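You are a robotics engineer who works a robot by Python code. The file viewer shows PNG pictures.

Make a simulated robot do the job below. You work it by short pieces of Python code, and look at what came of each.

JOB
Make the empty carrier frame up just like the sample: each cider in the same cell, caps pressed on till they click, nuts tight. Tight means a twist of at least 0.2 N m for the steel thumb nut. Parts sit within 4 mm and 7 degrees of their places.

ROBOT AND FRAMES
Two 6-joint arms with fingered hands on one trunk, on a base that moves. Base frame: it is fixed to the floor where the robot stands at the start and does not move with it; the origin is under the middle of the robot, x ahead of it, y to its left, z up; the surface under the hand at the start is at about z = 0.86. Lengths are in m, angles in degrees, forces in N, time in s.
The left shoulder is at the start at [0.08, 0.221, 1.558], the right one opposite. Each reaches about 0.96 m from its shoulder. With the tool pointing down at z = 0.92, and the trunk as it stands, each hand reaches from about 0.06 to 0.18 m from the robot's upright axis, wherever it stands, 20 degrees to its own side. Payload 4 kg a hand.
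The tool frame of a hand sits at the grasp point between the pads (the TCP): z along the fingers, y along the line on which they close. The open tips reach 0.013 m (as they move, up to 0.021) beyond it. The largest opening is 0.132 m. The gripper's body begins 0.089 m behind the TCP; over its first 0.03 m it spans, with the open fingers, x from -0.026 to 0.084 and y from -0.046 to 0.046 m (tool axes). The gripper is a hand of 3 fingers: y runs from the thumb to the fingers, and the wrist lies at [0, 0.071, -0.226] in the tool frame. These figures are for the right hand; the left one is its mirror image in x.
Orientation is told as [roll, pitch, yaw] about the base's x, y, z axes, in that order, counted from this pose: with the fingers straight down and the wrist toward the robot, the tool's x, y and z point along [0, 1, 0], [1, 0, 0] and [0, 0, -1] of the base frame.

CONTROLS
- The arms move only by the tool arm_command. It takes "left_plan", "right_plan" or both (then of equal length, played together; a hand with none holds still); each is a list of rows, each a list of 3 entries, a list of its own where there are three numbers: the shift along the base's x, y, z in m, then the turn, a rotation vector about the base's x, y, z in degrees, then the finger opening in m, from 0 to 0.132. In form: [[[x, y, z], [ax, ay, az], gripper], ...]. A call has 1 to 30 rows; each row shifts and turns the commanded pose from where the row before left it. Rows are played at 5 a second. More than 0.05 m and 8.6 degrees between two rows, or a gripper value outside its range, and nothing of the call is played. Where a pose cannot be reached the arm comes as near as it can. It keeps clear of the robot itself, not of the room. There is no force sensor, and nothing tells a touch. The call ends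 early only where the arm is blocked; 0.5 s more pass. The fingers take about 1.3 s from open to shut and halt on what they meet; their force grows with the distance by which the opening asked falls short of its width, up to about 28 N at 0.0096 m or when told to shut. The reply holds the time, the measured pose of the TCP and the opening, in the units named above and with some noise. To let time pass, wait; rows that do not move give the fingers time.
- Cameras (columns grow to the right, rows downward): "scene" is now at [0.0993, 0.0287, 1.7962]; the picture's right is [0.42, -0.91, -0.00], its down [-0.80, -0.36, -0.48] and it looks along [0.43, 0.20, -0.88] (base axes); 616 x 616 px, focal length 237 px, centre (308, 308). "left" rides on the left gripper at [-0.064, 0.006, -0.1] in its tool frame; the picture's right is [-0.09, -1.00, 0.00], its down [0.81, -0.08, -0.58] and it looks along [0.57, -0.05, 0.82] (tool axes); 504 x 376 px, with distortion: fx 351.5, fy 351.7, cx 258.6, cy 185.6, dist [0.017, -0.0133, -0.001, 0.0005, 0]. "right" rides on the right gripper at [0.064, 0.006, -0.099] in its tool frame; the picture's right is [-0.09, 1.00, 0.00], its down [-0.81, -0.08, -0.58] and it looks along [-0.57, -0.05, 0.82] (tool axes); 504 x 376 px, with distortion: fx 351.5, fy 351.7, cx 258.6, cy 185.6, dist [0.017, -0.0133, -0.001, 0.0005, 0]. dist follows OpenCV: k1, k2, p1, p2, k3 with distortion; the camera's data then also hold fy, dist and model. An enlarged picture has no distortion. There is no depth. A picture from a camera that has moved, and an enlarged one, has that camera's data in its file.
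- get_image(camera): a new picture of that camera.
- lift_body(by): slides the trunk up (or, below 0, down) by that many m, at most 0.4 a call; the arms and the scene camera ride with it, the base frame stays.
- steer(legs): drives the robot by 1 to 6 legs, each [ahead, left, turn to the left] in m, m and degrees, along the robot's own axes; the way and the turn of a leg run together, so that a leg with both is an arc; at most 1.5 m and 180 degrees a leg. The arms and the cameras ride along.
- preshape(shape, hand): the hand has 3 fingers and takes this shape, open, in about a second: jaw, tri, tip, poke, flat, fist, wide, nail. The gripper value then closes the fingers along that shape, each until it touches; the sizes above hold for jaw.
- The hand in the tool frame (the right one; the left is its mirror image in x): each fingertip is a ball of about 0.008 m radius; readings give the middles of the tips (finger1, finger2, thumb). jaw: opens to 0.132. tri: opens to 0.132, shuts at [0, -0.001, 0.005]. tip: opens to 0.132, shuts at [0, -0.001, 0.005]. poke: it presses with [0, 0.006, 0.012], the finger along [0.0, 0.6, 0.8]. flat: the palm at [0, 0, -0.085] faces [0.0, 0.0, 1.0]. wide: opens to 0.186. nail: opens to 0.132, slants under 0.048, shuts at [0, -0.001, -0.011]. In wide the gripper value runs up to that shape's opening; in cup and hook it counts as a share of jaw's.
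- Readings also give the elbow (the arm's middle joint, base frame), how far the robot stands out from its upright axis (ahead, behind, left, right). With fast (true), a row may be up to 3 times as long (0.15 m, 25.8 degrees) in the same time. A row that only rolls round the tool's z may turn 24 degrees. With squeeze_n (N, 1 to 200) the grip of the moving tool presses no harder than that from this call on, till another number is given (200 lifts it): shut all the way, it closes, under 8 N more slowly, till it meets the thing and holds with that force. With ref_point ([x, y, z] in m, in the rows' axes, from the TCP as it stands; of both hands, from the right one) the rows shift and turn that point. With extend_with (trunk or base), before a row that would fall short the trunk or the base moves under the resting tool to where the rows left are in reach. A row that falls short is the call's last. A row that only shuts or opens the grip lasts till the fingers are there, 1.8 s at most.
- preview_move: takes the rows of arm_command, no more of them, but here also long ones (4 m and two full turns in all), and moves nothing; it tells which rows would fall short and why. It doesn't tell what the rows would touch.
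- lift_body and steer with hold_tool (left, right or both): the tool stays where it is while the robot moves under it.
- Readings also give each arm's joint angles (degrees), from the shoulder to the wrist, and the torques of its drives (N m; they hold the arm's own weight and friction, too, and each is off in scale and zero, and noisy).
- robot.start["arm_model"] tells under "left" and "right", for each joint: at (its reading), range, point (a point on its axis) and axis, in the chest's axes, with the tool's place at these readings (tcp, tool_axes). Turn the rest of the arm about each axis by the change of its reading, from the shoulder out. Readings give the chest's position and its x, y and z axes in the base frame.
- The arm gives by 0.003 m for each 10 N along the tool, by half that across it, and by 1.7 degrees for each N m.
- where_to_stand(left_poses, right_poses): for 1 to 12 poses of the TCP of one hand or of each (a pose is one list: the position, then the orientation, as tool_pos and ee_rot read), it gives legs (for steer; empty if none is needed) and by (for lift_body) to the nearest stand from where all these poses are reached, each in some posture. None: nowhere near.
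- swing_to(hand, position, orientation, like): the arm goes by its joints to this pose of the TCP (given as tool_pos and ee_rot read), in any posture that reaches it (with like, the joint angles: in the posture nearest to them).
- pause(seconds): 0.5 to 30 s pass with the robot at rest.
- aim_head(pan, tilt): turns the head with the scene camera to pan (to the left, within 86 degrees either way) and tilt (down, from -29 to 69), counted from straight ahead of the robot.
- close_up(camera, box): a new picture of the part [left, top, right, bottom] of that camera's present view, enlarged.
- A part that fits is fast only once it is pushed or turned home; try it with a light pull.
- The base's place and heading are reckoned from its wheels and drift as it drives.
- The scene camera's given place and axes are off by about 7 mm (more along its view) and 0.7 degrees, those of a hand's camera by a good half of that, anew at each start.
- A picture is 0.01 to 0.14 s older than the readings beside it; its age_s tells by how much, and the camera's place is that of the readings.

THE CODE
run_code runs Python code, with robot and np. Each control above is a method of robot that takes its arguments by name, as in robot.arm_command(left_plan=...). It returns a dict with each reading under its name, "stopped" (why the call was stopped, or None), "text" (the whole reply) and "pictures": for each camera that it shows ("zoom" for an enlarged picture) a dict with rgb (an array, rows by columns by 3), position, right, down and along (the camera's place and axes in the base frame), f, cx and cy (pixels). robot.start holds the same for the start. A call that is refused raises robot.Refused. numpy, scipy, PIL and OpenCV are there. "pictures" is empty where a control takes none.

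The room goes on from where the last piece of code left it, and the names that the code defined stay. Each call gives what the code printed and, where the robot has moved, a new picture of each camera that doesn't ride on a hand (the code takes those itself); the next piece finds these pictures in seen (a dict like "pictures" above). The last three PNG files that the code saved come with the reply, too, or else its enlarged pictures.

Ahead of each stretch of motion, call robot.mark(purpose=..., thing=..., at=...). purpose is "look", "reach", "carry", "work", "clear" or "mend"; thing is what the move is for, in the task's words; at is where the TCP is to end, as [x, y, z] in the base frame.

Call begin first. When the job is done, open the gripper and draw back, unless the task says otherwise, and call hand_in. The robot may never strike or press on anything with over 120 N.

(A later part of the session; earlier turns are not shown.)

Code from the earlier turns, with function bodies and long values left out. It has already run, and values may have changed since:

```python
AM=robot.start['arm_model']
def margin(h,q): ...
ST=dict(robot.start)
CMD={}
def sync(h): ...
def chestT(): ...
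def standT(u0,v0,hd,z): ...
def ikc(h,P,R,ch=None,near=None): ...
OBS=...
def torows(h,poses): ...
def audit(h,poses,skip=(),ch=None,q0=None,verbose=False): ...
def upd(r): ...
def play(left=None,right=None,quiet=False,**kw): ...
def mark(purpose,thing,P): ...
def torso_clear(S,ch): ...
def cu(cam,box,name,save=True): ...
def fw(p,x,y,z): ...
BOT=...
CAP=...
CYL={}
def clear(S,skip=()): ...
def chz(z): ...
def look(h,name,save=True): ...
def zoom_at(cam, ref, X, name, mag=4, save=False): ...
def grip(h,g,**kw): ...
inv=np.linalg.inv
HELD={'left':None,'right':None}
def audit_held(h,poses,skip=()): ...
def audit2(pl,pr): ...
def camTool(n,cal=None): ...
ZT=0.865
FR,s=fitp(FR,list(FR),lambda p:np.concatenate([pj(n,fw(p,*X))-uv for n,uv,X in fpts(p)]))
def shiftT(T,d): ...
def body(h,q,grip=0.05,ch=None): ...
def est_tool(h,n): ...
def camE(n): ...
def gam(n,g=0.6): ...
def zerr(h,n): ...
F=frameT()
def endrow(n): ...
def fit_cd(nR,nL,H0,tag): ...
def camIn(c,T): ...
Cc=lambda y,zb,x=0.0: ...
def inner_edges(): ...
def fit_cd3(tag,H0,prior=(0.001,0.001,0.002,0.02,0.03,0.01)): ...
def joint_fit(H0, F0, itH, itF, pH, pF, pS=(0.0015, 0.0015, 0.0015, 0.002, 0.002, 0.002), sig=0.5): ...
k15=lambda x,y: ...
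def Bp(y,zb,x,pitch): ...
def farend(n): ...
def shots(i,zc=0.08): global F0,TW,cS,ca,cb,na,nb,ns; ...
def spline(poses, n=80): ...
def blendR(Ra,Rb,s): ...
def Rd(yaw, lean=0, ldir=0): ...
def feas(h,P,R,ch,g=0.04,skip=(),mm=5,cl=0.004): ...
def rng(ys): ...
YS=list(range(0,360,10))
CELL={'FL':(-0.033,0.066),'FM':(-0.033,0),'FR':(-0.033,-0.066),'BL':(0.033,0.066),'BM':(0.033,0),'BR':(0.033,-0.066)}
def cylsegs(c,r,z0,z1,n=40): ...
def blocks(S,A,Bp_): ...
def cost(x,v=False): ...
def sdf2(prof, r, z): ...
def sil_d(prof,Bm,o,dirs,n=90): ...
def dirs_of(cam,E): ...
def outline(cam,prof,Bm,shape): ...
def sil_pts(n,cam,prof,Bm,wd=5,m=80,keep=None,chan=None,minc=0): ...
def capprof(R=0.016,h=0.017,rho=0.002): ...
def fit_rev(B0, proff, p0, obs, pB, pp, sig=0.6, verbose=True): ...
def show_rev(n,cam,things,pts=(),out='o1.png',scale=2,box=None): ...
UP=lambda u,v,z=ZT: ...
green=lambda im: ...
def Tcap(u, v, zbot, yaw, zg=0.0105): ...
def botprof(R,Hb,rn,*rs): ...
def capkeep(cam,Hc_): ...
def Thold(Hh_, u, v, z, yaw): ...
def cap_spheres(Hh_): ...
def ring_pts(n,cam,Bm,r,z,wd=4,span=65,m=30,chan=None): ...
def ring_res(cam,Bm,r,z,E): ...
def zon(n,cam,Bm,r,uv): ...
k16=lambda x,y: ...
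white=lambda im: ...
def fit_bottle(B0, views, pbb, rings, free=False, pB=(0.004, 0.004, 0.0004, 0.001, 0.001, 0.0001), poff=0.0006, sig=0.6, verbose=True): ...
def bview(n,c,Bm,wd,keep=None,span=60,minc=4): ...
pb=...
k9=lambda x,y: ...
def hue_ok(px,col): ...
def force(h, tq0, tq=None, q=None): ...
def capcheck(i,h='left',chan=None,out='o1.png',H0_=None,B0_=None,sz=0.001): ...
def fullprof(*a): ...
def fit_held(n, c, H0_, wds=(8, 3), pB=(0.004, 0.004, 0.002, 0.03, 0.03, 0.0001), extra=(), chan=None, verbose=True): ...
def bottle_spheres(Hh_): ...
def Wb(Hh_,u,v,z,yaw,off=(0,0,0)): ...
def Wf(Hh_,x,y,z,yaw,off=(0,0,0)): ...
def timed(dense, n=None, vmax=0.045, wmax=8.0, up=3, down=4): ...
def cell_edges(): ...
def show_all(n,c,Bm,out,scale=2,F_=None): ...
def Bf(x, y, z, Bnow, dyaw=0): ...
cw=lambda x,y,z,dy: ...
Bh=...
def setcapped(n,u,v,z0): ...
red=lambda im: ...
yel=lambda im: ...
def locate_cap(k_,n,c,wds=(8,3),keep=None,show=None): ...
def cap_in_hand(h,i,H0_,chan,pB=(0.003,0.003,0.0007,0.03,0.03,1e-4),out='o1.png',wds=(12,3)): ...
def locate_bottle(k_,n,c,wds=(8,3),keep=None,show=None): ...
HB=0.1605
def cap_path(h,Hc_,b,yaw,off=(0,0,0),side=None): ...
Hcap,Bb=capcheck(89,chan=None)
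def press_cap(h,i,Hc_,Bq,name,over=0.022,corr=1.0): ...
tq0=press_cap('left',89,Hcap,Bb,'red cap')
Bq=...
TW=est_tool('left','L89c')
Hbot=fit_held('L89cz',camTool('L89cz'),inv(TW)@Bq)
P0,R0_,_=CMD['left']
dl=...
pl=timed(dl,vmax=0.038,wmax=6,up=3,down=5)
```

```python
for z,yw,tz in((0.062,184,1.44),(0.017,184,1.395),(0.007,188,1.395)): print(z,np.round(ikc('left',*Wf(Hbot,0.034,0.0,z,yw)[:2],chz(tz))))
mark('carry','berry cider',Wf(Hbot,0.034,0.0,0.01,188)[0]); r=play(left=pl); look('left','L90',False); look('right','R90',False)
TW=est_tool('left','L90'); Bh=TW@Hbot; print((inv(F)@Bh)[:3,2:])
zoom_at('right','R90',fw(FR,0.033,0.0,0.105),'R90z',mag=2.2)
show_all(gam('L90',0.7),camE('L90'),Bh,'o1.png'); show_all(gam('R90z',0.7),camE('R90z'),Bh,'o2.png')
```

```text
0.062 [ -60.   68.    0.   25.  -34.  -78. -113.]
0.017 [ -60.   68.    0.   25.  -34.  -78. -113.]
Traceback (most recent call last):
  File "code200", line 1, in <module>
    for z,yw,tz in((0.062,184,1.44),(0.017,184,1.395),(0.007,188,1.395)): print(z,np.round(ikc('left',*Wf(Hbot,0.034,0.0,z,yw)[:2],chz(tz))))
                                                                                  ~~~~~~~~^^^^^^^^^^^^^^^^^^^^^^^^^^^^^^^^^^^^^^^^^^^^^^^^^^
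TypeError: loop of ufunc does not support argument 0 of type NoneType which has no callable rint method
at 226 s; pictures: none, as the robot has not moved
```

```python
for tz in(1.39,1.38,1.37,1.36,1.34):
    o=[]
    for z,yw in((0.083,184),(0.007,186),(0.007,189)):
        q=ikc('left',*Wf(Hbot,0.034,0.0,z,yw)[:2],chz(tz)); o.append(None if q is None else int(q[3]))
    q=ikc('right',*CMD['right'][:2],chz(tz)); q2=np.array(ST['right_joint angles'])
    print(tz,o,'right held',round(margin('right',q),1),'right riding',clear(body('right',q2,0.048,chz(tz))))
    audit('left',pl,ch=chz(tz))
for v0,z in((0.62,1.37),(0.66,1.37)):
    ch=standT(0.076,v0,0,z); print('--- stand',v0,z)
    for n in('b1','b2','b3','b5'):
        u,v=BOT[n]; print(n,*[h[0]+': '+rng([y for y in YS if feas(h,[u,v,1.005],Rd(y),ch,skip=(n,n+'n')) is not None and feas(h,[u,v,1.06],Rd(y),ch,skip=(n,n+'n')) is not None]) for h in('left','right')],sep='   ')
    for n in('y1','y2','g1'):
        u,v=CAP[n]; print(n,*[h[0]+': '+rng([y for y in YS if feas(h,[u,v,0.88],Rd(y),ch,g=0.048,skip=(n,)) is not None]) for h in('left','right')],sep='   ')
```

```text
1.39 [34, 20, None] right held 5.9 right riding (0.031, 'frame', 26)
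left 24 rows; joint margin (np.float64(3.3), 2) max dq 11.5 clear ((0.007, 'sampleH', 8), 11) q end [ -60.   68.    0.   36.  -32.  -86. -122.]
1.38 [34, 23, 17] right held 4.3 right riding (0.027, 'frame', 26)
left 24 rows; joint margin (np.float64(3.1), 2) max dq 11.5 clear ((0.001, 'sampleH', 8), 11) q end [ -60.   69.    0.   37.  -32.  -87. -123.]
1.37 [35, 25, 21] right held 2.7 right riding (0.023, 'frame', 26)
left 24 rows; joint margin (np.float64(2.9), 2) max dq 11.4 clear ((-0.005, 'sampleH', 8), 11) q end [ -60.   69.    0.   37.  -32.  -88. -123.]
1.36 [35, 27, 24] right held 1.2 right riding (0.019, 'frame', 26)
left 24 rows; joint margin (np.float64(2.8), 2) max dq 11.4 clear ((-0.011, 'sampleH', 8), 11) q end [ -60.   70.    0.   38.  -32.  -89. -124.]
1.34 [35, 30, 27] right held -1.8 right riding (0.011, 'frame', 26)
left 24 rows; joint margin (np.float64(2.4), 2) max dq 12.3 clear ((-0.021, 'sampleH', 8), 11) q end [ -60.   71.    0.   38.  -32.  -90. -125.]
--- stand 0.62 1.37
b1   l: 100-160 200-270   r: -
b2   l: 90-160 190-260   r: -
b3   l: 140-150 180-200   r: -
b5   l: -   r: 140-170 200-220
y1   l: 30-140 170-290   r: 90-180 220-310
y2   l: 80-160 190-280   r: 160-200 230-270
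g1   l: 80-130 160-210   r: 90-170 200-290
--- stand 0.66 1.37
b1   l: 90-160 200-260   r: -
b2   l: 90-150 190-250   r: -
b3   l: 150-150 180-180   r: -
b5   l: -   r: 140-170 200-220
y1   l: 40-140 170-260   r: 90-180 210-300
y2   l: 70-160 190-270   r: 140-200 230-280
g1   l: 100-130 160-190   r: 80-170 200-280
at 226 s; pictures: none, as the robot has not moved
```

```python
mark('carry','berry cider',Wf(Hbot,0.034,0.0,0.01,186)[0]); r=play(left=pl); look('left','L90',False); look('right','R90',False)
TW=est_tool('left','L90'); Bh=TW@Hbot; print((inv(F)@Bh)[:3,2:])
zoom_at('right','R90',fw(FR,0.033,0.0,0.105),'R90z',mag=2.2)
show_all(gam('L90',0.7),camE('L90'),Bh,'o1.png'); show_all(gam('R90z',0.7),camE('R90z'),Bh,'o2.png')
```

```text
left P [ 0.5568 -0.1929  1.1073] rpy [  -0.6   -3.8 -179.1] err mm [ 0.4 -0.3  0.6] rot [-0.1  0.1 -0.1] grip 0.0268 q [-60.2, 64.6, 0.0, 36.0, -31.8, -82.6, -119.9] tq [0.53, 22.48, -0.16, 8.78, -0.75, 0.05, -0.05]
L90 tcp [ 0.5578 -0.1926  1.1068] err mm [ 1.3 -0.1  0.2] rot [-0.09  0.09 -0.26]
R90 tcp [ 0.4421 -0.2755  1.1295] err mm [ 1.7  0.  -1.1] rot [ 0.11 -0.14  0.14]
[[ 0.002   0.0345]
 [ 0.0013 -0.0004]
 [ 1.      0.0834]]
at 232 s; pictures: scene, o1.png, o2.png
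```

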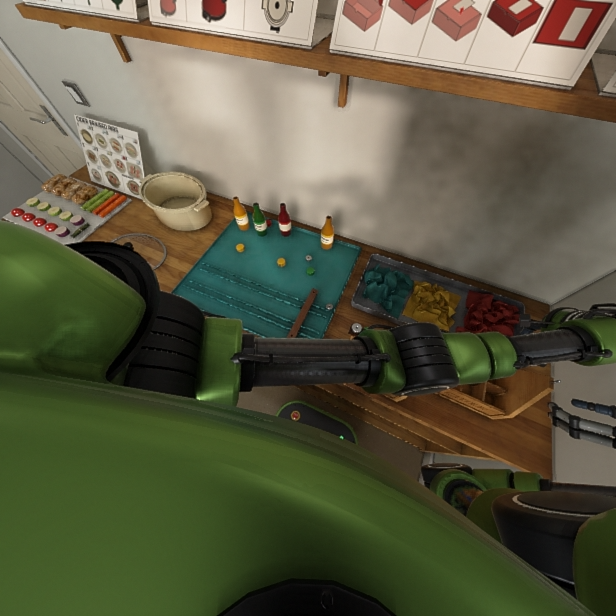

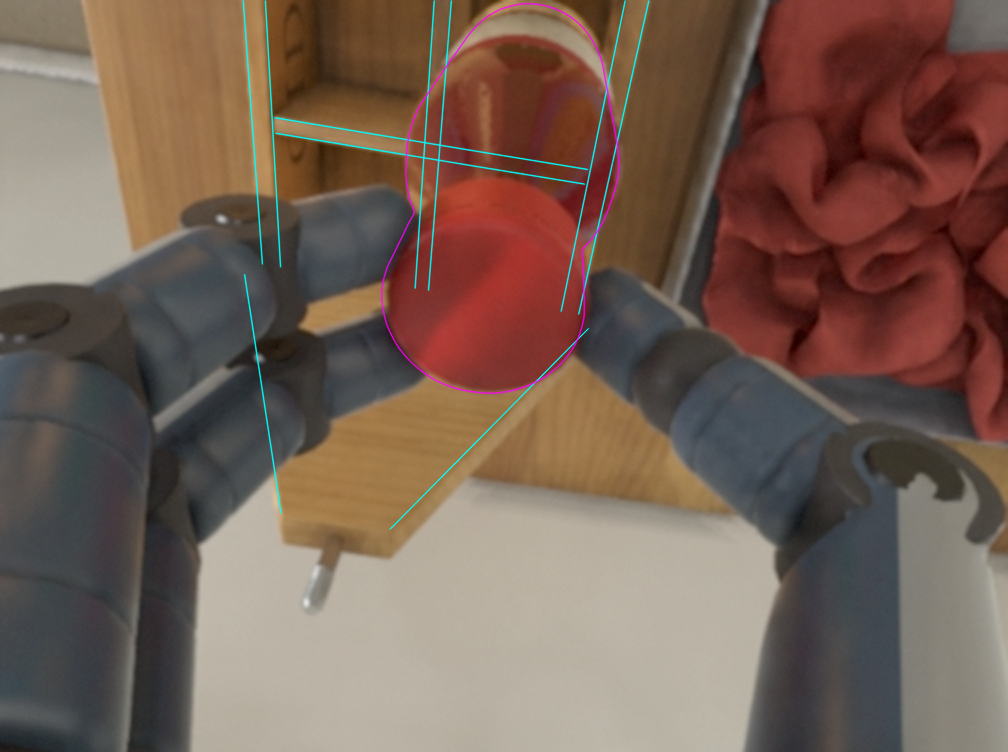

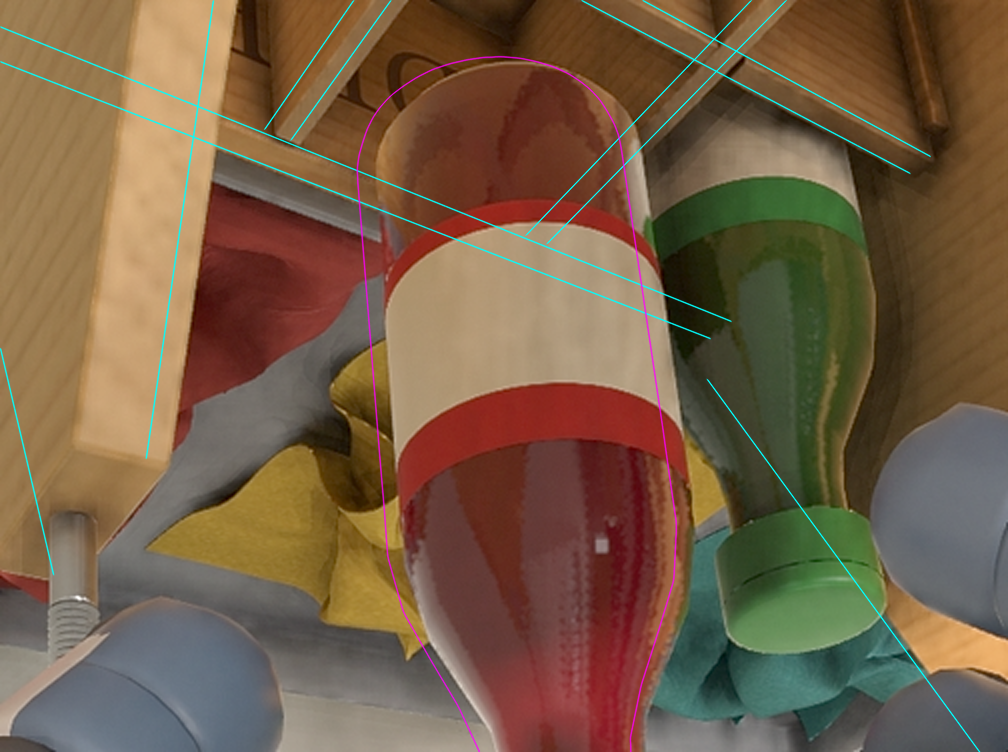

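View o1.png

```text
The path o1.png is not an absolute path, it should start with `/`. Maybe you meant /o1.png?
```

```python
import inspect, linecache
ks=sorted([k_ for k_ in linecache.cache if k_.startswith('code')], key=lambda s:int(''.join(c for c in s if c.isdigit()) or 0))
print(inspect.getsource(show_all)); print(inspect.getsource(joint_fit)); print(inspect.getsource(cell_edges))
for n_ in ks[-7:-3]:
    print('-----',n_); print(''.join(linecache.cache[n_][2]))
cu('left',[140,0,375,220],'L90z',False)
Hb2=fit_held('L90z',camTool('L90z'),Hbot,chan=red)
print('before',Hbot[:3,3],Hbot[:3,2])
Bh2=TW@Hb2; print((inv(F)@Bh2)[:3,2:])
show_all(gam('L90z',0.7),camE('L90z'),Bh2,'o1.png'); show_all(gam('R90z',0.7),camE('R90z'),Bh2,'o2.png')
```

```text
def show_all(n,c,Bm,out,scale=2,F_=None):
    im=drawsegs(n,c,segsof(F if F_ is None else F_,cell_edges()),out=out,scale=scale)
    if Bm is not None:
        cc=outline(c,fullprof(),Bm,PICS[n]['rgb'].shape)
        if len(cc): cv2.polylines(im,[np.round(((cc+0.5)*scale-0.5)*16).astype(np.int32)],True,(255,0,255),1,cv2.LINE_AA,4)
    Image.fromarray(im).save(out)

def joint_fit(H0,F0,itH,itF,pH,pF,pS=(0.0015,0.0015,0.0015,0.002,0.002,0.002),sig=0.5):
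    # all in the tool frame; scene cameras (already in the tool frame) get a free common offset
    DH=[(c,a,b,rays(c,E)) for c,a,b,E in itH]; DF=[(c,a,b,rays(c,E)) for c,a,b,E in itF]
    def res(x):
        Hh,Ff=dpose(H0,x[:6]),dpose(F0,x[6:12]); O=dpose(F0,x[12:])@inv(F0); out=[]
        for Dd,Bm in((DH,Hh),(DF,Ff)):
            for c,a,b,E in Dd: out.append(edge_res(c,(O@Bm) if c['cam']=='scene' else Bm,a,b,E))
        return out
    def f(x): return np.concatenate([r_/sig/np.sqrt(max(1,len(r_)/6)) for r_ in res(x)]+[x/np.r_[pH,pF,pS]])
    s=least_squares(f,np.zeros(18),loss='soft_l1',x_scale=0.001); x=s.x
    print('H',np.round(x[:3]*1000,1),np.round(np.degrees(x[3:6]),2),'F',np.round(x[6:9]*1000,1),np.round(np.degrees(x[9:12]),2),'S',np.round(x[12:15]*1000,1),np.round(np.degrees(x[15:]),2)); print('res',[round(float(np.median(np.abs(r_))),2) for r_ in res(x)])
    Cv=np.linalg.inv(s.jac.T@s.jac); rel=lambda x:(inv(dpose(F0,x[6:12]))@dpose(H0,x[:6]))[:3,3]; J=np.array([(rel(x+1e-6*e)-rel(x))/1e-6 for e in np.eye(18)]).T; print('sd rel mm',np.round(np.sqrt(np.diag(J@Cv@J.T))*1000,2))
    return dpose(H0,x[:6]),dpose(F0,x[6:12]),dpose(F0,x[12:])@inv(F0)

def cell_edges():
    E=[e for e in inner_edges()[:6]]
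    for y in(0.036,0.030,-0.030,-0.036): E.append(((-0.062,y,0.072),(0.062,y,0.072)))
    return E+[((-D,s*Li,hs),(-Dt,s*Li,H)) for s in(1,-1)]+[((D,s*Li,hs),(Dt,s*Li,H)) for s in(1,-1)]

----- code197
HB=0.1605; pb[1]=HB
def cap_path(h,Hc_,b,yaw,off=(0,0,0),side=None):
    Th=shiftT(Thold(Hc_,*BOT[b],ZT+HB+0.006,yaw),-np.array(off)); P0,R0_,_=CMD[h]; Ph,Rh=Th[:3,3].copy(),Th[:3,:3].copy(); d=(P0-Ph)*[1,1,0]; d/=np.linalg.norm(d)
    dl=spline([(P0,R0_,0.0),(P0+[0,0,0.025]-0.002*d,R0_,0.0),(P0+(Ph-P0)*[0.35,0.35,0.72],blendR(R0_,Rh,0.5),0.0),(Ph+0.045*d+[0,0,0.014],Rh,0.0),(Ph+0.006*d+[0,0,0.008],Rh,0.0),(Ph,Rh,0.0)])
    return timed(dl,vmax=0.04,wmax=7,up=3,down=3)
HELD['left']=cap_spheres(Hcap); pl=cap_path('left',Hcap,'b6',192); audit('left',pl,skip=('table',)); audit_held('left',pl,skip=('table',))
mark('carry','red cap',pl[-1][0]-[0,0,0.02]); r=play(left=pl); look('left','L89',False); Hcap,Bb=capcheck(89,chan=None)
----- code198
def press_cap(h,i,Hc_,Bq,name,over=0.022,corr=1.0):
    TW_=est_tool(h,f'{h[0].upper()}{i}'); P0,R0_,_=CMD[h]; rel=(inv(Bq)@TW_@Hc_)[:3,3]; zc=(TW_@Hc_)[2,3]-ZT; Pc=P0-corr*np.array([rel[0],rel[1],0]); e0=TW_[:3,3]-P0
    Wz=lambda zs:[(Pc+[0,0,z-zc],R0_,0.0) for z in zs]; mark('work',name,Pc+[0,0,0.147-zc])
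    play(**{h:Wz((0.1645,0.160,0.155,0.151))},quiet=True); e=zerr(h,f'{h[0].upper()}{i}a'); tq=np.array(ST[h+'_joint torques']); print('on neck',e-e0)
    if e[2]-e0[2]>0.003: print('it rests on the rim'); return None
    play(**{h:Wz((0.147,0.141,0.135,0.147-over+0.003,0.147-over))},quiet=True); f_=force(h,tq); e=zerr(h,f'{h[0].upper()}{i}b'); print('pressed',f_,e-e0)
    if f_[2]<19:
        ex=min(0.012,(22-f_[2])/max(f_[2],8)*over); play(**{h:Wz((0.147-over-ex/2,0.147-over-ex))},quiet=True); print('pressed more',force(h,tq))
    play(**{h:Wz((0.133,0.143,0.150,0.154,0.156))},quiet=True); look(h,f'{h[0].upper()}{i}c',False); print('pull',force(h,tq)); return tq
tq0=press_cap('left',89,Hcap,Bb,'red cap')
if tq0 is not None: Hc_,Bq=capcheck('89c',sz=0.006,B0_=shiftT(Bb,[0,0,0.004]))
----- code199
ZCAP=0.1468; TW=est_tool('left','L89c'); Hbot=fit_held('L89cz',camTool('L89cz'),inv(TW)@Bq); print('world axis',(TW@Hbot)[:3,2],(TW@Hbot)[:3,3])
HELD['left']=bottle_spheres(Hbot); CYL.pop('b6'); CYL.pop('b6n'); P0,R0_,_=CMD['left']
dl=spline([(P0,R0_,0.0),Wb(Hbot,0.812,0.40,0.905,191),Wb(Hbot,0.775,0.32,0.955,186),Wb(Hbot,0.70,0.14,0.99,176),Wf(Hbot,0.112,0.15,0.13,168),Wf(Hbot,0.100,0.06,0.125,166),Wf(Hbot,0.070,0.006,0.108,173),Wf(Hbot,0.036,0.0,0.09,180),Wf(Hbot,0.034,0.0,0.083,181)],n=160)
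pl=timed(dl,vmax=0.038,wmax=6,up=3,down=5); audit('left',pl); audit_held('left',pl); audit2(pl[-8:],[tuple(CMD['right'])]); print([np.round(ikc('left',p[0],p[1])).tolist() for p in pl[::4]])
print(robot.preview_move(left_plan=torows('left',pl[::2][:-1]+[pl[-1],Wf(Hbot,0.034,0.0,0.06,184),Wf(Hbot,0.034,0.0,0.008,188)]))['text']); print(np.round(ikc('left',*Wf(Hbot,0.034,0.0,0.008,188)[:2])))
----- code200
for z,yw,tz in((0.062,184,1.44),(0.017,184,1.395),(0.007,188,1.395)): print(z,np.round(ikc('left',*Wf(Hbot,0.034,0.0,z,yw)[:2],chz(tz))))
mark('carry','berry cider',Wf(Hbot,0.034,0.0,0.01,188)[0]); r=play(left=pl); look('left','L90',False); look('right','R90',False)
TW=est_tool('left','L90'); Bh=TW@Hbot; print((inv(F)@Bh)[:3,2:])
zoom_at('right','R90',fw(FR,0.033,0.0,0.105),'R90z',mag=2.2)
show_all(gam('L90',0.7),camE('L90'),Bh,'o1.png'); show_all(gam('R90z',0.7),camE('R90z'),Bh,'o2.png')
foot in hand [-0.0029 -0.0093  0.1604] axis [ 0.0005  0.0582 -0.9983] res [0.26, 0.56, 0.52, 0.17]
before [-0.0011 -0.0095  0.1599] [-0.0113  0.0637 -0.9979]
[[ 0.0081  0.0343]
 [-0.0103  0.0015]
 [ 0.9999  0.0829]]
at 232 s; pictures: o1.png, o2.png
```

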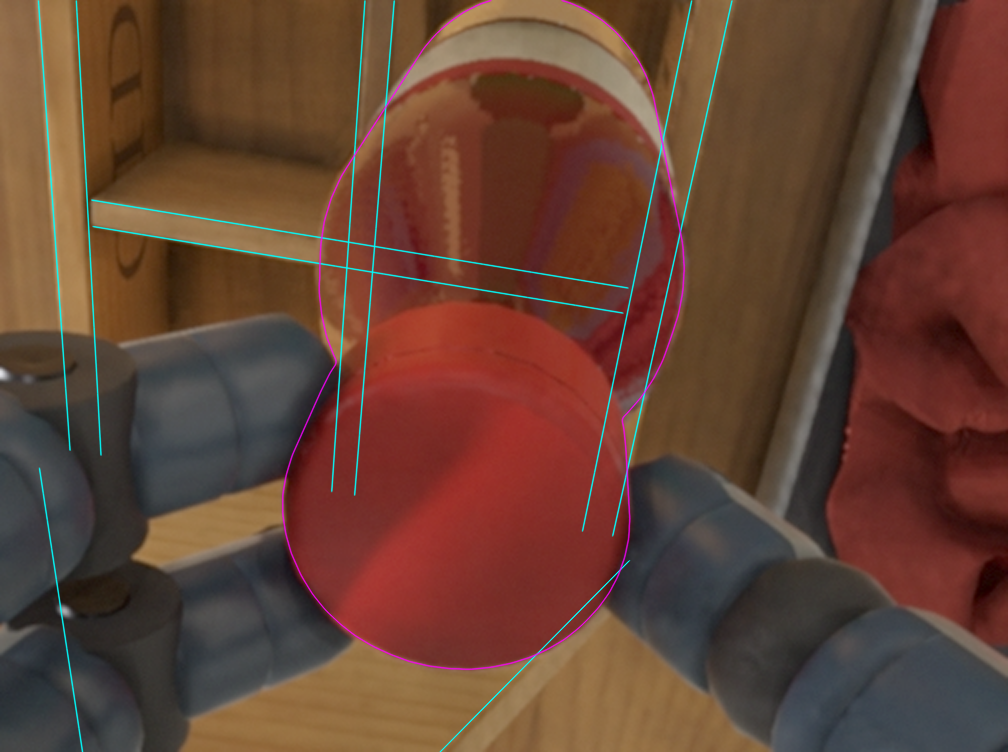

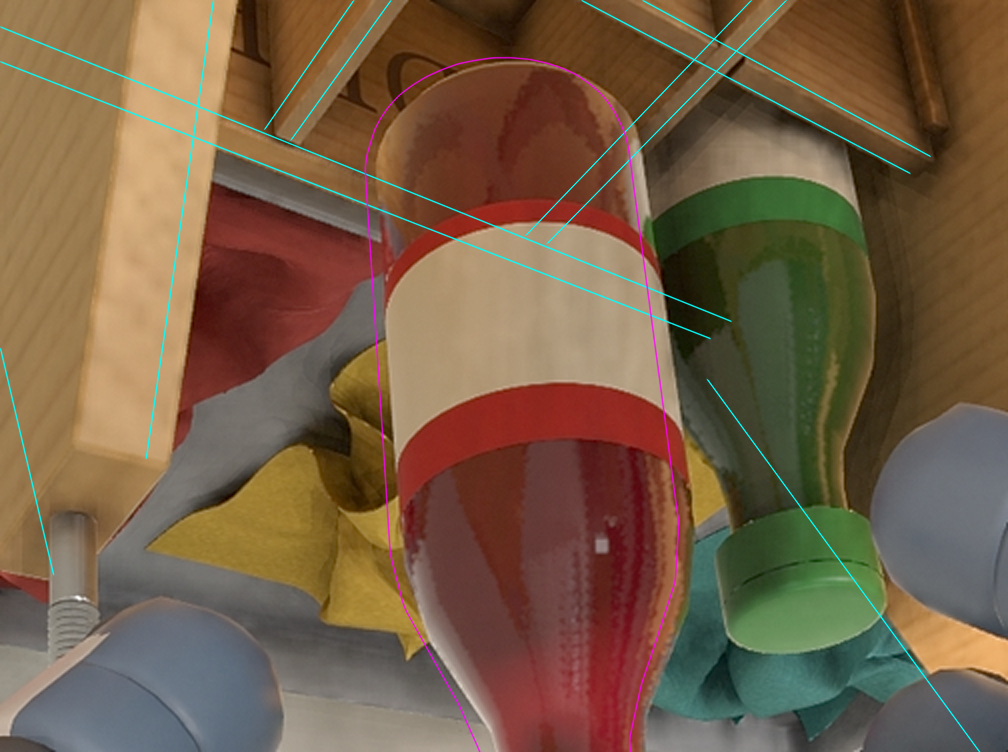

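```python
Hbot=Hb2; HELD['left']=bottle_spheres(Hbot)
e0=TW[:3,3]-CMD['left'][0]; print('e0',e0)
for yw in (184,186,188,190):
    o=[]
    for z,tz in ((0.066,1.44),(0.014,1.388),(0.008,1.388),(0.008,1.38)):
        P,R,_=Wf(Hbot,0.034,0.0007,z,yw); q=ikc('left',P,R,chz(tz))
        o.append(None if q is None else (int(q[3]),round(margin('left',q),1),clear(body('left',q,0.04,chz(tz)))))
    print(yw,o)
print(sorted(CYL), sorted(OBS))
```

```text
e0 [ 0.0008 -0.0002  0.0004]
184 [(31, np.float64(29.1), (0.059, 'pBLn', 25)), (31, np.float64(29.1), (0.034, 'frame', 22)), (30, np.float64(28.1), (0.03, 'frame', 22)), (31, np.float64(29.4), (0.03, 'frame', 22))]
186 [(29, np.float64(27.2), (0.06, 'pBLn', 25)), (29, np.float64(27.2), (0.034, 'frame', 22)), (28, np.float64(26.1), (0.029, 'frame', 22)), (29, np.float64(27.6), (0.029, 'frame', 22))]
188 [(27, np.float64(25.1), (0.061, 'pBLn', 25)), (27, np.float64(25.1), (0.034, 'frame', 22)), (25, np.float64(23.8), (0.03, 'frame', 22)), (27, np.float64(25.5), (0.03, 'frame', 22))]
190 [(24, np.float64(22.6), (0.06, 'pBLn', 26)), (24, np.float64(22.6), (0.034, 'frame', 22)), (22, np.float64(21.0), (0.03, 'frame', 22)), (25, np.float64(23.1), (0.03, 'frame', 22))]
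['b1', 'b1n', 'b2', 'b2n', 'b3', 'b3n', 'b5', 'b5n', 'g1', 'nut1', 'nut2', 'pBL', 'pBLn', 'r2', 'y1', 'y2'] ['brk', 'cdL', 'cdR', 'gtray', 'ldiv', 'pot', 'railB', 'railF', 'sample', 'sampleH', 'shelf', 'side', 'table', 'wall']
at 232 s; pictures: none, as the robot has not moved
```

```python
off=e0.copy(); off[2]=0
pl=[Wf(Hbot,0.034,0.0007,z,yw,off) for z,yw in((0.081,181.5),(0.076,182.5),(0.071,184),(0.066,185),(0.063,185.5))]
mark('carry','berry cider',Wf(Hbot,0.034,0.0007,0.01,187)[0]); tq=np.array(ST['left_joint torques'])
r=play(left=pl,quiet=True); e=zerr('left','L91'); print(e-e0, force('left',tq))
TW=est_tool('left','L91'); cu('left',[140,0,375,220],'L91z',False); Hb2=fit_held('L91z',camTool('L91z'),Hbot,chan=red); Bh=TW@Hb2; print((inv(F)@Bh)[:3,2:])
look('right','R91',False); zoom_at('right','R91',fw(FR,0.033,0.0,0.095),'R91z',mag=2.2); show_all(gam('R91z',0.7),camE('R91z'),Bh,'o2.png',scale=1.5)
```

```text
L91 tcp [ 0.5544 -0.1917  1.0883] err mm [-0.8 -0.1  1.1] rot [-0.05 -0.13 -0.08]
[-0.001   0.0001  0.0001] [ 0.7 -0.1  0. ]
foot in hand [-0.0026 -0.009   0.1605] axis [-0.0009  0.0552 -0.9985] res [0.2, 0.44, 0.99, 0.41]
[[-0.0005  0.0332]
 [ 0.0025  0.0003]
 [ 1.      0.0634]]
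R91 tcp [ 0.4421 -0.2755  1.1295] err mm [ 1.7  0.1 -1.1] rot [ 0.11 -0.14  0.14]
at 234 s; pictures: scene, o2.png
```

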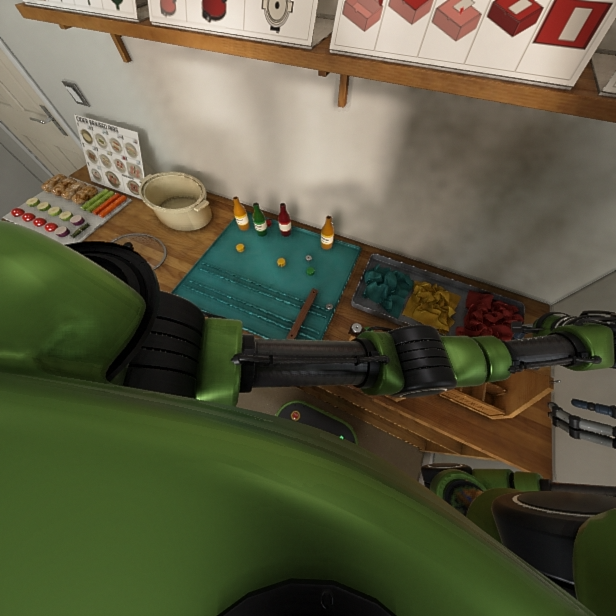

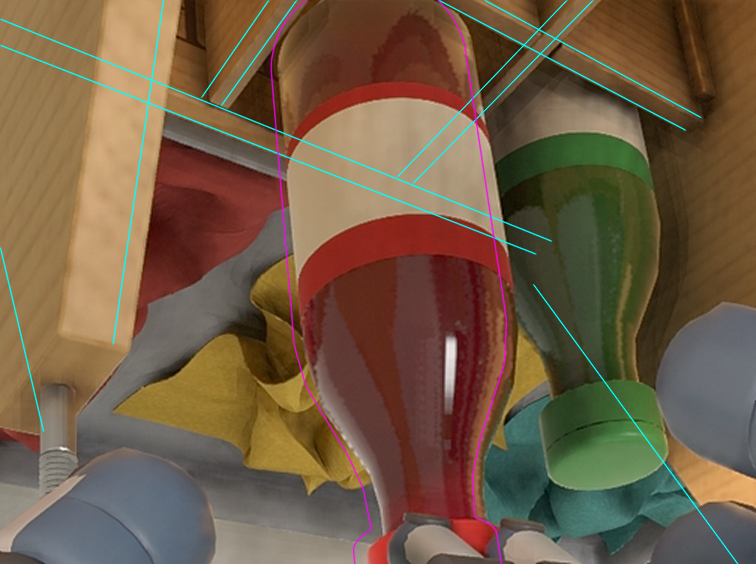

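```python
print('right riding',clear(body('right',np.array(ST['right_joint angles']),0.048,chz(1.391))))
cm={h:list(CMD[h]) for h in('left','right')}; z0=chestT()[0][2] if isinstance(chestT(),tuple) else None; print(z0)
r=robot.lift_body(by=-0.049); upd(r); print(r['stopped'])
for h in('left','right'): sync(h)
print(CMD['left'][0]-cm['left'][0], CMD['right'][0]-cm['right'][0], CMD['left'][2], CMD['right'][2])
look('left','L92',False); TW=est_tool('left','L92'); cu('left',[140,0,375,220],'L92z',False); Hb2=fit_held('L92z',camTool('L92z'),Hbot,chan=red); Bh=TW@Hb2; print((inv(F)@Bh)[:3,2:], force('left',tq)); show_all(gam('L92',0.7),camE('L92'),Bh,'o1.png',scale=1.5)
```

```text
right riding (0.032, 'frame', 26)
1.4403
None
[ 0.0003  0.0014 -0.0473] [ 0.0028 -0.0015 -0.0502] 0.0 0.048
L92 tcp [ 0.5548 -0.1908  1.0381] err mm [-0.6 -0.6 -1.8] rot [-0.    0.09  0.03]
foot in hand [-0.0031 -0.0091  0.1605] axis [ 0.0023  0.0558 -0.9984] res [0.26, 0.55, 0.89, 0.42]
[[ 0.0011  0.033 ]
 [-0.0022  0.0022]
 [ 1.      0.0147]] [-0.6  0.6  1.6]
at 235 s; pictures: scene, o1.png
```

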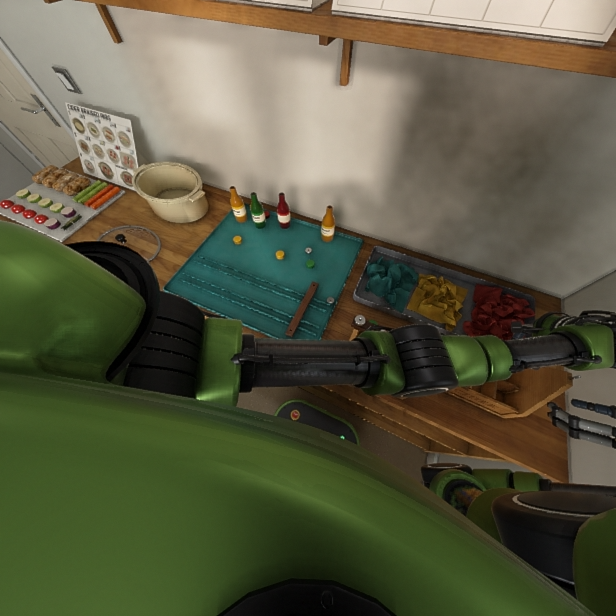

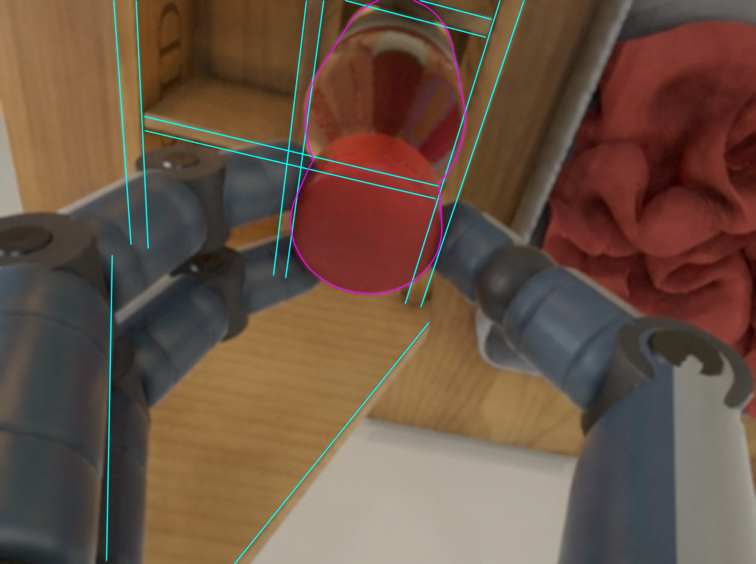

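```python
for h in('left','right'): CMD[h]=[cm[h][0]+[0,0,-0.049],cm[h][1],cm[h][2]]
off=TW[:3,3]-CMD['left'][0]; print(off); Hbot=Hb2
pl=[Wf(Hbot,0.0335,0.001,z,yw,off*0.7) for z,yw in((0.012,186.3),(0.0095,187),(0.008,187))]
r=play(left=pl,quiet=True); e=zerr('left','L93'); print(e-off,force('left',tq))
TW=est_tool('left','L93'); Bh=TW@Hbot; print((inv(F)@Bh)[:3,2:])
mark('clear','berry cider',CMD['left'][0]+[0,0,0.04]); grip('left',0.040)
look('left','L94',False); look('right','R94',False); zoom_at('right','R94',fw(FR,0.033,0.0,0.12),'R94z',mag=2.0)
Bp=UP(*fw(FR,0.0335,0.001,0.010)); show_all(gam('L94',0.7),camE('L94'),Bp,'o1.png',scale=1.5); show_all(gam('R94z',0.7),camE('R94z'),Bp,'o2.png',scale=1.5)
```

```text
[-0.      0.0011  0.0008]
L93 tcp [ 0.556  -0.1917  1.0343] err mm [0.5 0.4 2.6] rot [-0.28  0.01 -0.01]
[ 0.0006 -0.0005  0.0021] [-0.6 -0.2  4.2]
[[-0.0011  0.0343]
 [ 0.0038  0.0002]
 [ 1.      0.0103]]
clock 237.3 grip 0.0402 [[-0.0117, 0.0284, 0.0045], [0.0123, 0.0279, 0.0054], [0.0002, -0.0296, 0.0041]]
L94 tcp [ 0.5554 -0.1915  1.0324] err mm [-0.1  0.7  0.6] rot [-0.14  0.09 -0.  ]
R94 tcp [ 0.4431 -0.2756  1.0812] err mm [ 2.6 -0.  -0.4] rot [ 0.11 -0.15  0.09]
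at 237 s; pictures: scene, o1.png, o2.png
```

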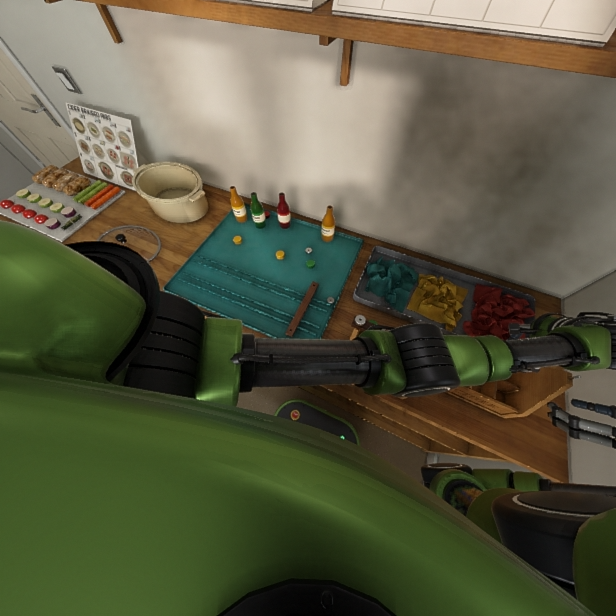

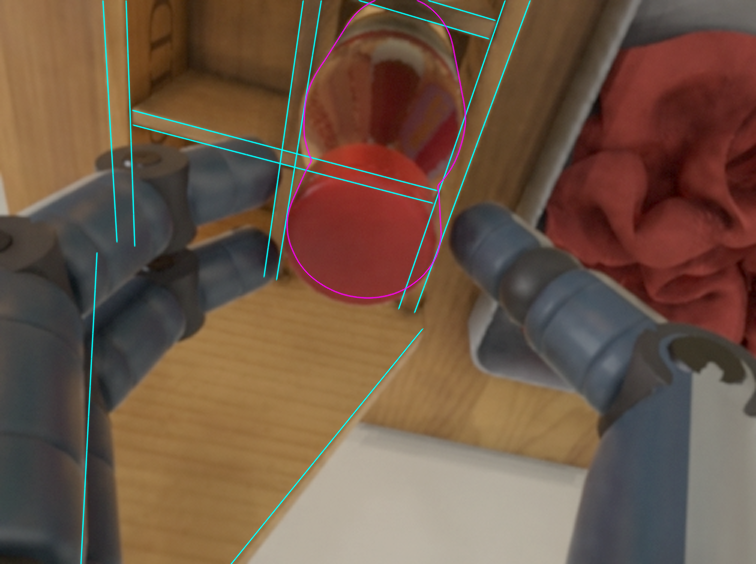

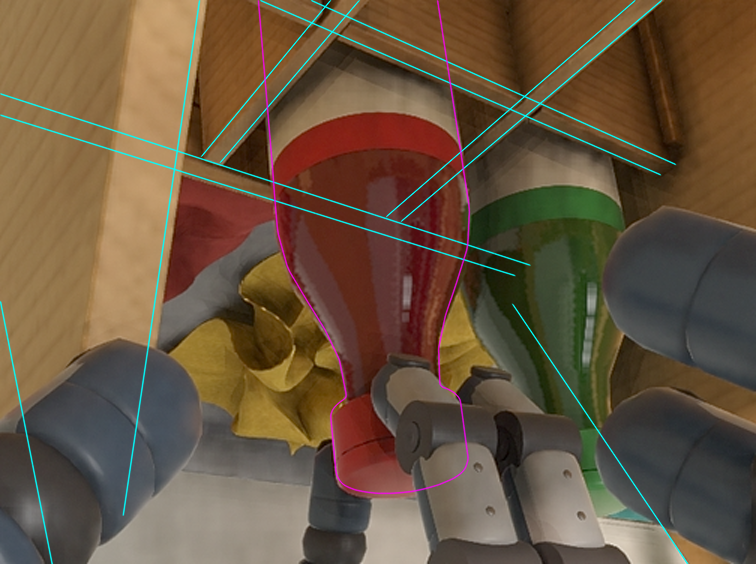

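```python
setcapped('pBM',*fw(FR,0.0335,0.001,0.010)); HELD['left']=None
for h in('left','right'):
    print(h,[j['range'] for j in robot.start['arm_model'][h]['joints']] if 'joints' in robot.start['arm_model'][h] else robot.start['arm_model'][h].keys())
print(ST['left_joint angles'],ST['right_joint angles']); print(OBS); print(CELL, BOT, CAP)
```

```text
left dict_keys(['at', 'range', 'point', 'axis', 'slides', 'tcp', 'tool_axes'])
right dict_keys(['at', 'range', 'point', 'axis', 'slides', 'tcp', 'tool_axes'])
[-60.5, 64.7, 0.0, 31.3, -33.9, -81.4, -111.4] [62.5, 6.0, 0.0, 135.8, 35.0, -101.4, -157.0]
{'table': ([0.345, -0.45, 0.8], [1.0, 2.5, 0.865]), 'wall': ([0.975, -1, 0], [1.2, 3, 2.5]), 'side': ([-1, -0.6, 0], [1.2, -0.455, 2.5]), 'shelf': ([0.77, -0.42, 1.48], [1.0, 2.5, 1.9]), 'sample': ([0.37, -0.01, 0.86], [0.526, 0.215, 1.04]), 'pot': ([0.7, 1.0, 0.86], [0.98, 1.35, 1.0]), 'gtray': ([0.635, -0.37, 0.86], [0.92, 0.27, 0.915]), 'sampleH': ([0.43, -0.017, 0.86], [0.466, 0.222, 1.11]), 'brk': ([0.85, 0.455, 1.36], [1.0, 0.49, 1.5]), 'railB': ([0.583, -0.285, 0.86], [0.594, -0.095, 0.936]), 'ldiv': ([0.516, -0.285, 0.86], [0.527, -0.093, 0.936]), 'railF': ([0.449, -0.283, 0.86], [0.461, -0.09, 0.936]), 'cdR': ([0.458, -0.228, 0.86], [0.584, -0.216, 0.936]), 'cdL': ([0.46, -0.162, 0.86], [0.586, -0.149, 0.936])}
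{'FL': (-0.033, 0.066), 'FM': (-0.033, 0), 'FR': (-0.033, -0.066), 'BL': (0.033, 0.066), 'BM': (0.033, 0), 'BR': (0.033, -0.066)} {'b1': (0.8582, 0.8707), 'b2': (0.8577, 0.77), 'b3': (0.8976, 0.6633), 'b4': (np.float64(0.6187828976147924), np.float64(0.7226760412265923)), 'b5': (0.9058, 0.4592), 'b6': (np.float64(0.8168985205813099), np.float64(0.41057981006856065))} {'g1': (0.7337, 0.4642), 'y1': (np.float64(0.727530931219045), np.float64(0.6014469812841423)), 'r1': (np.float64(0.727124359420954), np.float64(0.6715020003600395)), 'y2': (0.7297, 0.8087), 'r2': (0.9208, 0.7723), 'g2': (0.4355, 0.7905)}
at 237 s; pictures: none, as the robot has not moved
```

```python
print(AM['left']['range'], AM['right']['range'])
import time; t0=time.time()
def yaws(h,u,v,zs,ch,skip=(),g=0.04,mm=4):
    out=[]
    for y in range(0,360,10):
        qs=[feas(h,[u,v,z],Rd(y),ch,g=g,skip=skip,mm=mm) for z in zs]
        if all(q is not None for q in qs): out.append(y)
    return out
for cell in('BR','FR','FM','FL'):
    u,v,_=fw(FR,*CELL[cell],0)
    for h in('left','right'):
        for v0 in(-0.1,0.0,0.1,0.193):
            print(cell,h,v0,*[f'| {tz}: '+rng(yaws(h,u,v,(1.032,1.105),standT(0.076,v0,0,tz))) for tz in(1.39,1.48,1.58)])
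print(time.time()-t0)
```

```text
[[-107.0, 107.0], [-66.0, 124.0], [0.0, 0.0], [2.0, 147.0], [-164.0, 164.0], [-115.0, 115.0], [-172.0, 172.0]] [[-107.0, 107.0], [-66.0, 124.0], [0.0, 0.0], [2.0, 147.0], [-164.0, 164.0], [-115.0, 115.0], [-172.0, 172.0]]
BR left -0.1 | 1.39: 120-120 160-180 | 1.48: 120-120 160-180 | 1.58: 120-120
BR left 0.0 | 1.39: 150-180 | 1.48: 150-180 | 1.58: 150-180
BR left 0.1 | 1.39: 140-180 | 1.48: 140-180 | 1.58: 140-160
BR left 0.193 | 1.39: - | 1.48: - | 1.58: -
BR right -0.1 | 1.39: - | 1.48: 140-170 | 1.58: 130-170
BR right 0.0 | 1.39: - | 1.48: 120-160 | 1.58: 120-160
BR right 0.1 | 1.39: - | 1.48: 120-140 180-180 | 1.58: 120-150 180-180
BR right 0.193 | 1.39: 130-130 170-170 | 1.48: 120-130 170-180 | 1.58: 120-130 170-180
FR left -0.1 | 1.39: - | 1.48: - | 1.58: 50-50
FR left 0.0 | 1.39: 160-190 | 1.48: 50-50 190-200 | 1.58: 30-50 200-200
FR left 0.1 | 1.39: 40-50 160-200 | 1.48: 20-50 160-200 | 1.58: 50-50 160-190
FR left 0.193 | 1.39: 160-170 | 1.48: - | 1.58: -
FR right -0.1 | 1.39: - | 1.48: 170-170 210-210 | 1.58: 170-180 210-210
FR right 0.0 | 1.39: - | 1.48: 160-160 190-210 | 1.58: 160-160 190-210
FR right 0.1 | 1.39: - | 1.48: 180-210 | 1.58: 170-210
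FR right 0.193 | 1.39: - | 1.48: 170-200 | 1.58: 160-210
FM left -0.1 | 1.39: - | 1.48: - | 1.58: -
FM left 0.0 | 1.39: 80-110 150-160 | 1.48: 60-90 | 1.58: 40-70
FM left 0.1 | 1.39: 60-100 140-160 | 1.48: 40-110 140-160 200-210 | 1.58: 40-110 200-230
FM left 0.193 | 1.39: 40-100 140-160 200-220 | 1.48: 40-100 140-160 200-200 | 1.58: 70-110 130-160
FM right -0.1 | 1.39: - | 1.48: 220-250 | 1.58: 220-280
FM right 0.0 | 1.39: - | 1.48: 140-160 210-230 | 1.58: 110-160 200-260
FM right 0.1 | 1.39: - | 1.48: 120-150 200-220 | 1.58: 100-150 200-240
FM right 0.193 | 1.39: - | 1.48: 110-140 200-200 | 1.58: 80-140 200-230
FL left -0.1 | 1.39: - | 1.48: - | 1.58: -
FL left 0.0 | 1.39: - | 1.48: - | 1.58: -
FL left 0.1 | 1.39: 150-160 | 1.48: - | 1.58: -
FL left 0.193 | 1.39: 150-160 | 1.48: 150-160 | 1.58: 150-160
FL right -0.1 | 1.39: - | 1.48: - | 1.58: -
FL right 0.0 | 1.39: - | 1.48: - | 1.58: -
FL right 0.1 | 1.39: - | 1.48: 150-160 | 1.58: 150-160
FL right 0.193 | 1.39: - | 1.48: 150-150 190-190 | 1.58: 150-150 190-190
11.801303625106812
at 237 s; pictures: none, as the robot has not moved
```

```python
def cl_at(h,u,v,z,y,ch,g=0.036,skip=()):
    q=ikc(h,[u,v,z],Rd(y),ch)
    if q is None: return None
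    S=body(h,q,g,ch); c=clear(S,tuple(skip)+('table',)); return (int(margin(h,q)),c[0],c[1],round(float(torso_clear(S,ch)),3),int(q[5]),int(q[6]))
for tz in(1.50,1.55,1.585):
    ch=standT(0.076,0.1,0,tz); print('trunk',tz)
    u,v,_=fw(FR,*CELL['FL'],0)
    for y in(145,150,155,160): print(' FL right',y,[cl_at('right',u,v,z,y,ch) for z in(1.032,1.11,1.21)])
    u,v,_=fw(FR,*CELL['BR'],0)
    for y in(145,150,160): print(' BR left',y,[cl_at('left',u,v,z,y,ch) for z in(1.032,1.11,1.21)])
```

```text
trunk 1.5
 FL right 145 [(16, 0.002, 'frame', 0.012, -87, -142), (8, 0.033, 'frame', 0.012, -101, -149), (-5, 0.099, 'frame', 0.024, -120, -160)]
 FL right 150 [(16, 0.004, 'frame', 0.013, -85, -147), (7, 0.035, 'frame', 0.012, -99, -153), (-4, 0.099, 'frame', 0.024, -119, -163)]
 FL right 155 [(15, 0.007, 'frame', 0.014, -83, -152), (7, 0.033, 'frame', 0.013, -97, -157), (-3, 0.099, 'frame', 0.024, -118, -166)]
 FL right 160 [(14, 0.007, 'pBLn', 0.015, -81, -157), (6, 0.031, 'frame', 0.014, -96, -162), (-2, 0.099, 'frame', 0.025, -117, -168)]
 BR left 145 [(18, 0.015, 'frame', 0.049, -59, -153), (14, 0.027, 'frame', 0.053, -70, -157), (11, 0.099, 'frame', 0.064, -81, -160)]
 BR left 150 [(24, 0.015, 'frame', 0.048, -60, -147), (20, 0.024, 'frame', 0.052, -71, -151), (16, 0.099, 'frame', 0.063, -82, -155)]
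 BR left 160 [(36, 0.015, 'frame', 0.048, -63, -135), (30, 0.019, 'frame', 0.05, -74, -141), (25, 0.1, 'frame', 0.06, -85, -146)]
trunk 1.55
 FL right 145 [(23, 0.002, 'frame', 0.011, -79, -138), (13, 0.033, 'frame', 0.011, -92, -145), (4, 0.099, 'frame', 0.011, -110, -154)]
 FL right 150 [(22, 0.004, 'frame', 0.011, -76, -143), (12, 0.035, 'frame', 0.012, -90, -149), (3, 0.099, 'frame', 0.012, -109, -158)]
 FL right 155 [(22, 0.007, 'frame', 0.012, -74, -149), (12, 0.033, 'frame', 0.014, -88, -154), (3, 0.099, 'frame', 0.013, -108, -161)]
 FL right 160 [(16, 0.007, 'pBLn', 0.014, -72, -155), (11, 0.031, 'frame', 0.015, -86, -159), (2, 0.099, 'frame', 0.015, -107, -165)]
 BR left 145 [(21, 0.015, 'frame', 0.052, -50, -150), (16, 0.027, 'frame', 0.05, -63, -155), (12, 0.099, 'frame', 0.058, -76, -159)]
 BR left 150 [(28, 0.015, 'frame', 0.051, -51, -143), (22, 0.024, 'frame', 0.049, -64, -149), (18, 0.099, 'frame', 0.056, -77, -153)]
 BR left 160 [(33, 0.015, 'frame', 0.052, -54, -129), (34, 0.02, 'frame', 0.048, -67, -137), (28, 0.1, 'frame', 0.055, -79, -143)]
trunk 1.585
 FL right 145 [(28, 0.002, 'frame', 0.01, -73, -135), (17, 0.033, 'frame', 0.012, -86, -142), (7, 0.099, 'frame', 0.011, -104, -151)]
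 FL right 150 [(27, 0.004, 'frame', 0.011, -71, -141), (17, 0.035, 'frame', 0.013, -84, -147), (6, 0.099, 'frame', 0.012, -102, -155)]
 FL right 155 [(24, 0.007, 'frame', 0.012, -68, -147), (16, 0.033, 'frame', 0.013, -82, -152), (5, 0.099, 'frame', 0.013, -100, -158)]
 FL right 160 [(18, 0.007, 'pBLn', 0.014, -66, -153), (14, 0.031, 'frame', 0.014, -80, -157), (5, 0.099, 'frame', 0.015, -99, -162)]
 BR left 145 [(25, 0.015, 'frame', 0.059, -41, -146), (18, 0.027, 'frame', 0.049, -57, -153), (14, 0.099, 'frame', 0.054, -72, -157)]
 BR left 150 [(24, 0.016, 'frame', 0.059, -42, -137), (24, 0.024, 'frame', 0.048, -59, -147), (19, 0.099, 'frame', 0.053, -73, -152)]
 BR left 160 [None, (37, 0.02, 'frame', 0.048, -62, -134), (29, 0.1, 'frame', 0.051, -75, -142)]
at 237 s; pictures: none, as the robot has not moved
```

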